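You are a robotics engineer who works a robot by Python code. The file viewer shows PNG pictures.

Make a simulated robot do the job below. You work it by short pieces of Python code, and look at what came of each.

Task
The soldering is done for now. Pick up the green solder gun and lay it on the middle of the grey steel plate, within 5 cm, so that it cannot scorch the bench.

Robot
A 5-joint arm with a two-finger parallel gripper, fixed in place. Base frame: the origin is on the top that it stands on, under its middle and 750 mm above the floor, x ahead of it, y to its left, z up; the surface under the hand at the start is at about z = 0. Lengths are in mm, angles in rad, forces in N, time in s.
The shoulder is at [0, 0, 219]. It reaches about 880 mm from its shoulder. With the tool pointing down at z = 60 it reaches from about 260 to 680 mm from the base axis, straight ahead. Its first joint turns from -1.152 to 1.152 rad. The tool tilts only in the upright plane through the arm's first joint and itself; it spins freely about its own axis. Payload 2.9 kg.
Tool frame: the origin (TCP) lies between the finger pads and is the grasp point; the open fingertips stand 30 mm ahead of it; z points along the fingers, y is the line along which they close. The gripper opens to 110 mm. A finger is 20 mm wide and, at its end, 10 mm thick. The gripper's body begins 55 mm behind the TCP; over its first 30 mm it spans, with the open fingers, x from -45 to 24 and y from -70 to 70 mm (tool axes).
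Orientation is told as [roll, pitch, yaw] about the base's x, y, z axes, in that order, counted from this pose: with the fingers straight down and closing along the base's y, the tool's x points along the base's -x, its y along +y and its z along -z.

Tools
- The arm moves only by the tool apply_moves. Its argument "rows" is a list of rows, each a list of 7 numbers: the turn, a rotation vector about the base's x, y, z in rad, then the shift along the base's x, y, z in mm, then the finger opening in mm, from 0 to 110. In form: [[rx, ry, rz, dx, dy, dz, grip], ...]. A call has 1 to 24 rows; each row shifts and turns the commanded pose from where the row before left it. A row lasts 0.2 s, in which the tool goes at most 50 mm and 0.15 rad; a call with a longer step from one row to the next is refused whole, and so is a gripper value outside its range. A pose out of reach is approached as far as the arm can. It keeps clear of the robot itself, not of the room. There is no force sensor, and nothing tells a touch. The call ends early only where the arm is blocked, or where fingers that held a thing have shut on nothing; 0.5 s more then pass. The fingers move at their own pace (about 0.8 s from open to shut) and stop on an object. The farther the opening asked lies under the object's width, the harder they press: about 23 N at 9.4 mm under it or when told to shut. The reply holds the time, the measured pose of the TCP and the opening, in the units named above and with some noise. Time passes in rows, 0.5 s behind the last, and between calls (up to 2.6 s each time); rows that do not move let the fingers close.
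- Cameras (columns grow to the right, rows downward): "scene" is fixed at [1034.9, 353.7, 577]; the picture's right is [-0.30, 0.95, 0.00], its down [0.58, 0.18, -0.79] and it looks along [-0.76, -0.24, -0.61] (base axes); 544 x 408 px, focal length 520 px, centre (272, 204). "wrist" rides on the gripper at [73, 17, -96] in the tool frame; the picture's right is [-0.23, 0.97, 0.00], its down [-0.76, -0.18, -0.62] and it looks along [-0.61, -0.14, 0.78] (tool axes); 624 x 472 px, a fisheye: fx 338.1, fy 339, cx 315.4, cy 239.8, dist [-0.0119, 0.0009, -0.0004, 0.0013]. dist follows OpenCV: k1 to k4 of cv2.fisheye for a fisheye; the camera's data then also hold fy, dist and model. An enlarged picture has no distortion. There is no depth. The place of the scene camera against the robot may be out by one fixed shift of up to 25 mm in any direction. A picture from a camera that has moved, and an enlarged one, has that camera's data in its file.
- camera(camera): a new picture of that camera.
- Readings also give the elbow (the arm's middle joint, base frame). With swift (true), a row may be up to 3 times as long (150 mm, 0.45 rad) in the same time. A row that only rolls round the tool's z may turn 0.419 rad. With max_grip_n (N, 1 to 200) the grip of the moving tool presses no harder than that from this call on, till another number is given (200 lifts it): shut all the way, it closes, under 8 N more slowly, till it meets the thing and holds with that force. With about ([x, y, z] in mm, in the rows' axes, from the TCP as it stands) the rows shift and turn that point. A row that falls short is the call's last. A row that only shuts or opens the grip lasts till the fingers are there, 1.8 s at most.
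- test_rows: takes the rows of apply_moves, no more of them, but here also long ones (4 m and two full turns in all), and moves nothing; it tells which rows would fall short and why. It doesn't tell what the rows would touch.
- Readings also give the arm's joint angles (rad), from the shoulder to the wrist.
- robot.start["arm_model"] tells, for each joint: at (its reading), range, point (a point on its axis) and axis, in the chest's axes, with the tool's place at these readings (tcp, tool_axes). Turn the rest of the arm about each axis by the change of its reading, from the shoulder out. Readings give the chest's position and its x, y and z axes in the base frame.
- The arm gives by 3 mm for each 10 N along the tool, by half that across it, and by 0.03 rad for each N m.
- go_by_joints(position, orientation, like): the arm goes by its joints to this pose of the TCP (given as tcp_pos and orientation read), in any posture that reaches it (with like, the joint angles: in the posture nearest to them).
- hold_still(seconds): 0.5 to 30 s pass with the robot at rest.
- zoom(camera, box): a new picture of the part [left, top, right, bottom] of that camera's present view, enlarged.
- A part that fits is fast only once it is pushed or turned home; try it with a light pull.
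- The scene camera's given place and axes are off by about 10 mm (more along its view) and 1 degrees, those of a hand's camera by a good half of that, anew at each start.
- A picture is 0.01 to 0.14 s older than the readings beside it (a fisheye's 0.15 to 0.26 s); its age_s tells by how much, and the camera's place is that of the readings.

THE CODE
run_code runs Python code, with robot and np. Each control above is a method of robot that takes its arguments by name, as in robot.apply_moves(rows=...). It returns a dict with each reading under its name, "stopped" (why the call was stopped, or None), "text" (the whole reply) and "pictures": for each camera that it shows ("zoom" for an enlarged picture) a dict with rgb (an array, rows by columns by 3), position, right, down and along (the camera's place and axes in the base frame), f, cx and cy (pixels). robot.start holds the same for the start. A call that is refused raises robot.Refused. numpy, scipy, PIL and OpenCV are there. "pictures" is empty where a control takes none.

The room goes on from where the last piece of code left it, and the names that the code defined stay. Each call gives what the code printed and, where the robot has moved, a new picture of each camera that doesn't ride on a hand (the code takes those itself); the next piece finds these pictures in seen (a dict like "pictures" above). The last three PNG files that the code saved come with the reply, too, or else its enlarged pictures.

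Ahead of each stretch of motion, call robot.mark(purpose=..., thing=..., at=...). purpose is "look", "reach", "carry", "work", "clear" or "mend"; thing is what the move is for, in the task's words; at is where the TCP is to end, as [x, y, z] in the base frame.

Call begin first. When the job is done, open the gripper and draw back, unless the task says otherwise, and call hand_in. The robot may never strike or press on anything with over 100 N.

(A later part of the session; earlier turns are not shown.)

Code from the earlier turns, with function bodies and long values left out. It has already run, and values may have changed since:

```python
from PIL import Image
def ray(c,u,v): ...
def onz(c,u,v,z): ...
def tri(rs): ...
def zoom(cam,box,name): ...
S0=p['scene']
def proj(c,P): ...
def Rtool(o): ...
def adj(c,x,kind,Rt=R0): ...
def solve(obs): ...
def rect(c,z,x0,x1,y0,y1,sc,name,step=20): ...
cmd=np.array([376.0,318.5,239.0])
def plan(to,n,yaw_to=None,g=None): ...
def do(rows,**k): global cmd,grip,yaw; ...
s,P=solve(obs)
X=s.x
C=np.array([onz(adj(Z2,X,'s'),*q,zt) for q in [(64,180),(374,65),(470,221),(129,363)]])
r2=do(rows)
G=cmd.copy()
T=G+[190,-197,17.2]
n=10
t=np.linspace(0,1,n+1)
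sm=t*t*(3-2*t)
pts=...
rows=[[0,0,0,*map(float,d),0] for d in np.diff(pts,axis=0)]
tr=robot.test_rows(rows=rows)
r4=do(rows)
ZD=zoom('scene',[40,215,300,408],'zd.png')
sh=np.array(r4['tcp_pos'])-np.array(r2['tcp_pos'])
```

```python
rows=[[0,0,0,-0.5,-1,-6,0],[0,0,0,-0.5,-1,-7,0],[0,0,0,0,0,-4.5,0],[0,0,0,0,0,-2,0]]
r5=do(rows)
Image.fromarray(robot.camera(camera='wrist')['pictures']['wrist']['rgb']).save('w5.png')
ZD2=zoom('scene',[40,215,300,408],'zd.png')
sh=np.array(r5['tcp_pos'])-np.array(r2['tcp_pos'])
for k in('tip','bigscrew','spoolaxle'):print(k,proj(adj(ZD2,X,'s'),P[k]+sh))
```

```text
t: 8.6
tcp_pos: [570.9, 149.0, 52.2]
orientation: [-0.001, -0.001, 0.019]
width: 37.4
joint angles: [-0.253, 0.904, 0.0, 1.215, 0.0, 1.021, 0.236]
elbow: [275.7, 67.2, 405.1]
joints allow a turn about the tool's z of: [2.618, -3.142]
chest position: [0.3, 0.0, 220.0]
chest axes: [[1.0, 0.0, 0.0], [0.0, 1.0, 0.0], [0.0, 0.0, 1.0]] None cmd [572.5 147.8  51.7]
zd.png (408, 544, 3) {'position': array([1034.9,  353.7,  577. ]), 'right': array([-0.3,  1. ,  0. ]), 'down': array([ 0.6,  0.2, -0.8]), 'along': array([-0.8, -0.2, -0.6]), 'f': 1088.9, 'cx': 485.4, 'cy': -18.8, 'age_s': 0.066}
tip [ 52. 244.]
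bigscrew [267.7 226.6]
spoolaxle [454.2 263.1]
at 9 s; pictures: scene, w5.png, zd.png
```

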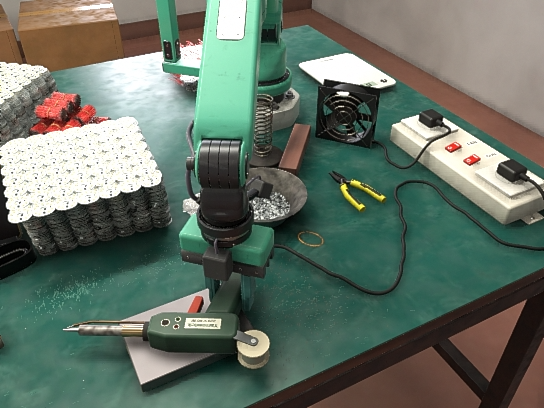

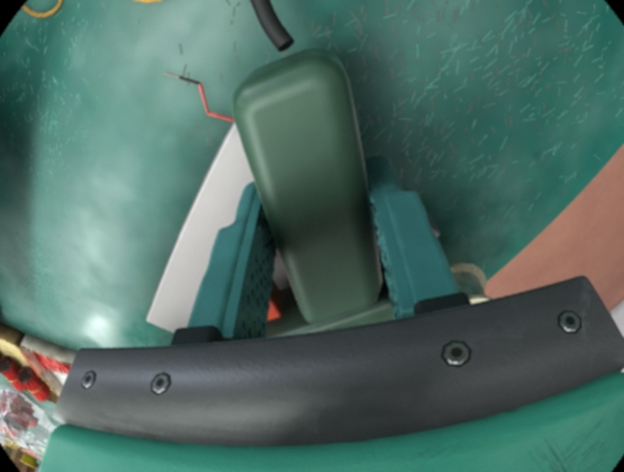

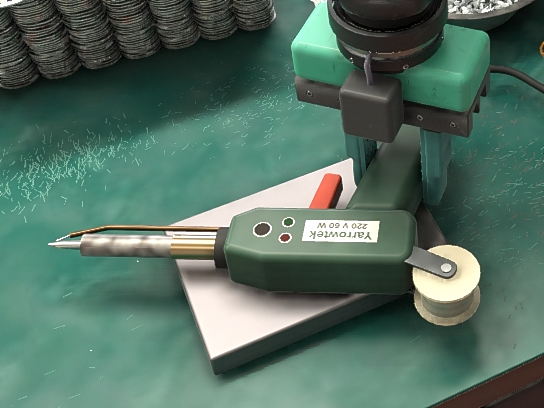

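```python
robot.mark(purpose='clear',thing='green solder gun',at=[550,148,190])
rows=[[0,0,0,0,0,0,66],[0,0,0,0,0,12,66],[0,0,0,0,0,30,66],[0,0,0,-6,0,42,66],[0,0,0,-10,0,36,66],[0,0,0,-6,0,18,66]]
r6=do(rows)
W6=robot.camera(camera='wrist')['pictures']['wrist'];Image.fromarray(W6['rgb']).save('w6.png')
WG=zoom('wrist',[150,30,470,340],'wg.png')
ZG=zoom('scene',[40,215,300,408],'zg.png')
```

```text
t: 10.7
tcp_pos: [548.6, 147.4, 190.9]
orientation: [-0.001, -0.002, 0.026]
width: 66.3
joint angles: [-0.262, 0.675, 0.0, 1.199, 0.0, 1.265, 0.236]
elbow: [226.6, 60.3, 464.5]
joints allow a turn about the tool's z of: [2.618, -3.142]
chest position: [0.3, 0.0, 220.0]
chest axes: [[1.0, 0.0, 0.0], [0.0, 1.0, 0.0], [0.0, 0.0, 1.0]] None cmd [550.5 147.8 189.7]
wg.png (624, 624, 3) {'position': array([474.7, 165.1, 287.5]), 'right': array([0.2, 1. , 0. ]), 'down': array([ 0.8, -0.2,  0.6]), 'along': array([ 0.6, -0.1, -0.8]), 'f': 514.4, 'cx': 324.6, 'cy': 431.4, 'age_s': 0.163}
zg.png (408, 544, 3) {'position': array([1034.9,  353.7,  577. ]), 'right': array([-0.3,  1. ,  0. ]), 'down': array([ 0.6,  0.2, -0.8]), 'along': array([-0.8, -0.2, -0.6]), 'f': 1088.9, 'cx': 485.4, 'cy': -18.8, 'age_s': 0.1}
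at 11 s; pictures: scene, w6.png, wg.png, zg.png
```

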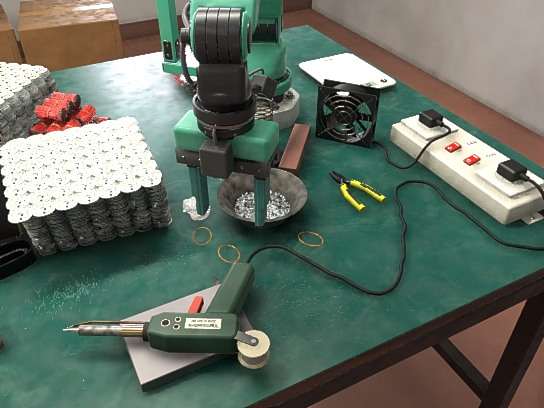

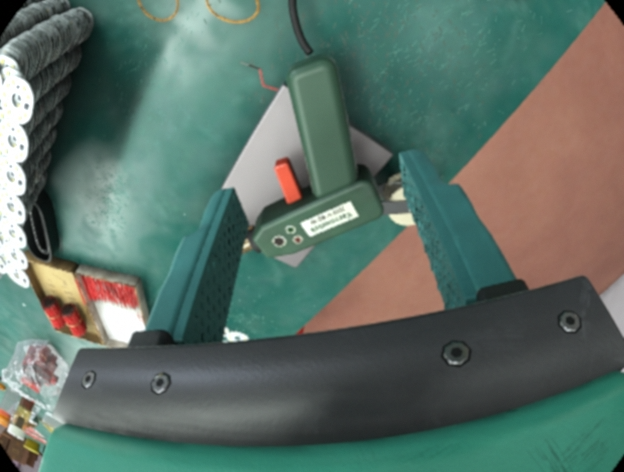

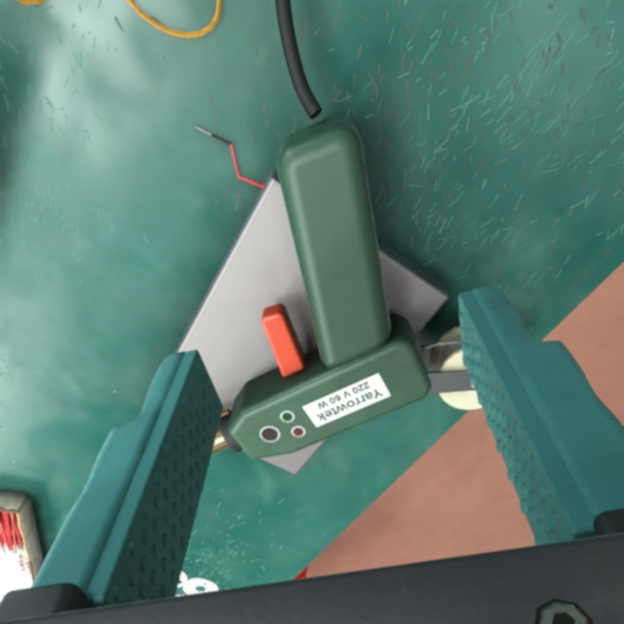

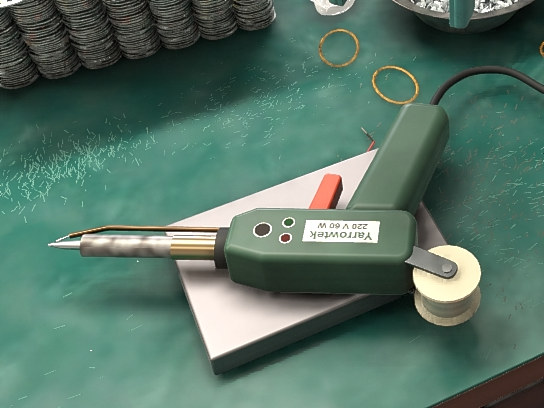

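```python
cw=adj(WG,X,'w',Rtool(r6['orientation']));cs=adj(ZG,X,'s')
f={'bigscrew':((262,229),(269.5,434)),'greenled':((288,222),(287,416)),'redled':((285.5,238),(298,432)),'lab1':((305,220),(303,406)),'lab2':((379,222),(379,373)),'lab3':((378,244),(391,396)),'lab4':((301,241),(317,428))}
A=np.array([P[k] for k in f]);B=np.array([tri([ray(cs,*a),ray(cw,*b)])[0] for a,b in f.values()])
d=(B-A).mean(0);print('shift',d,(B-A).std(0))
pc=C.mean(0)
for k,q in {'body':(455,322),'outline':(430,278),'com est':(439,322)}.items():print(k,np.linalg.norm(np.array(q)+d[:2]-pc[:2]))
o,dd=ray(cs,48,244.5);tp=P['tip']+d;print('tip',tp,'nearest on ray',o+dd*((tp-o)@dd))
print('plate corner now',onz(cs,211,359,17.2),'was',C[3])
a=S0['rgb'].astype(int);b=robot.camera(camera='scene')['pictures']['scene']['rgb'].astype(int)
Image.fromarray(np.clip(np.abs(a-b)*3,0,255).astype('u1')).resize((1088,816)).save('diff.png')
```

```text
shift [ 191.3 -198.    16.7] [0.4 0.3 0.4]
body 23.057173465511557
outline 28.047080016375478
com est 18.136834831695687
tip [698.4 -38.4  34.8] nearest on ray [696.7 -38.6  36. ]
plate corner now [727.3  88.3  17.2] was [727.3  88.4  17.2]
at 11 s; pictures: diff.png
```

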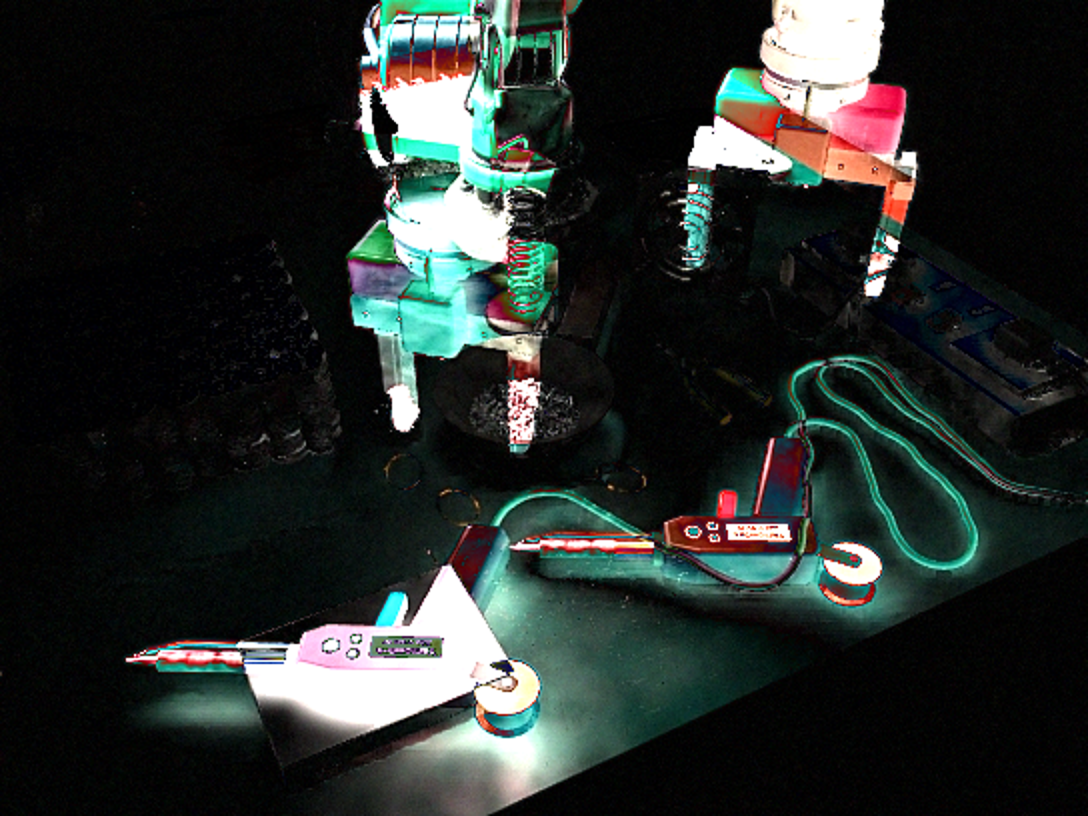

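Request:
hand_in()

```text
Handed in.
```

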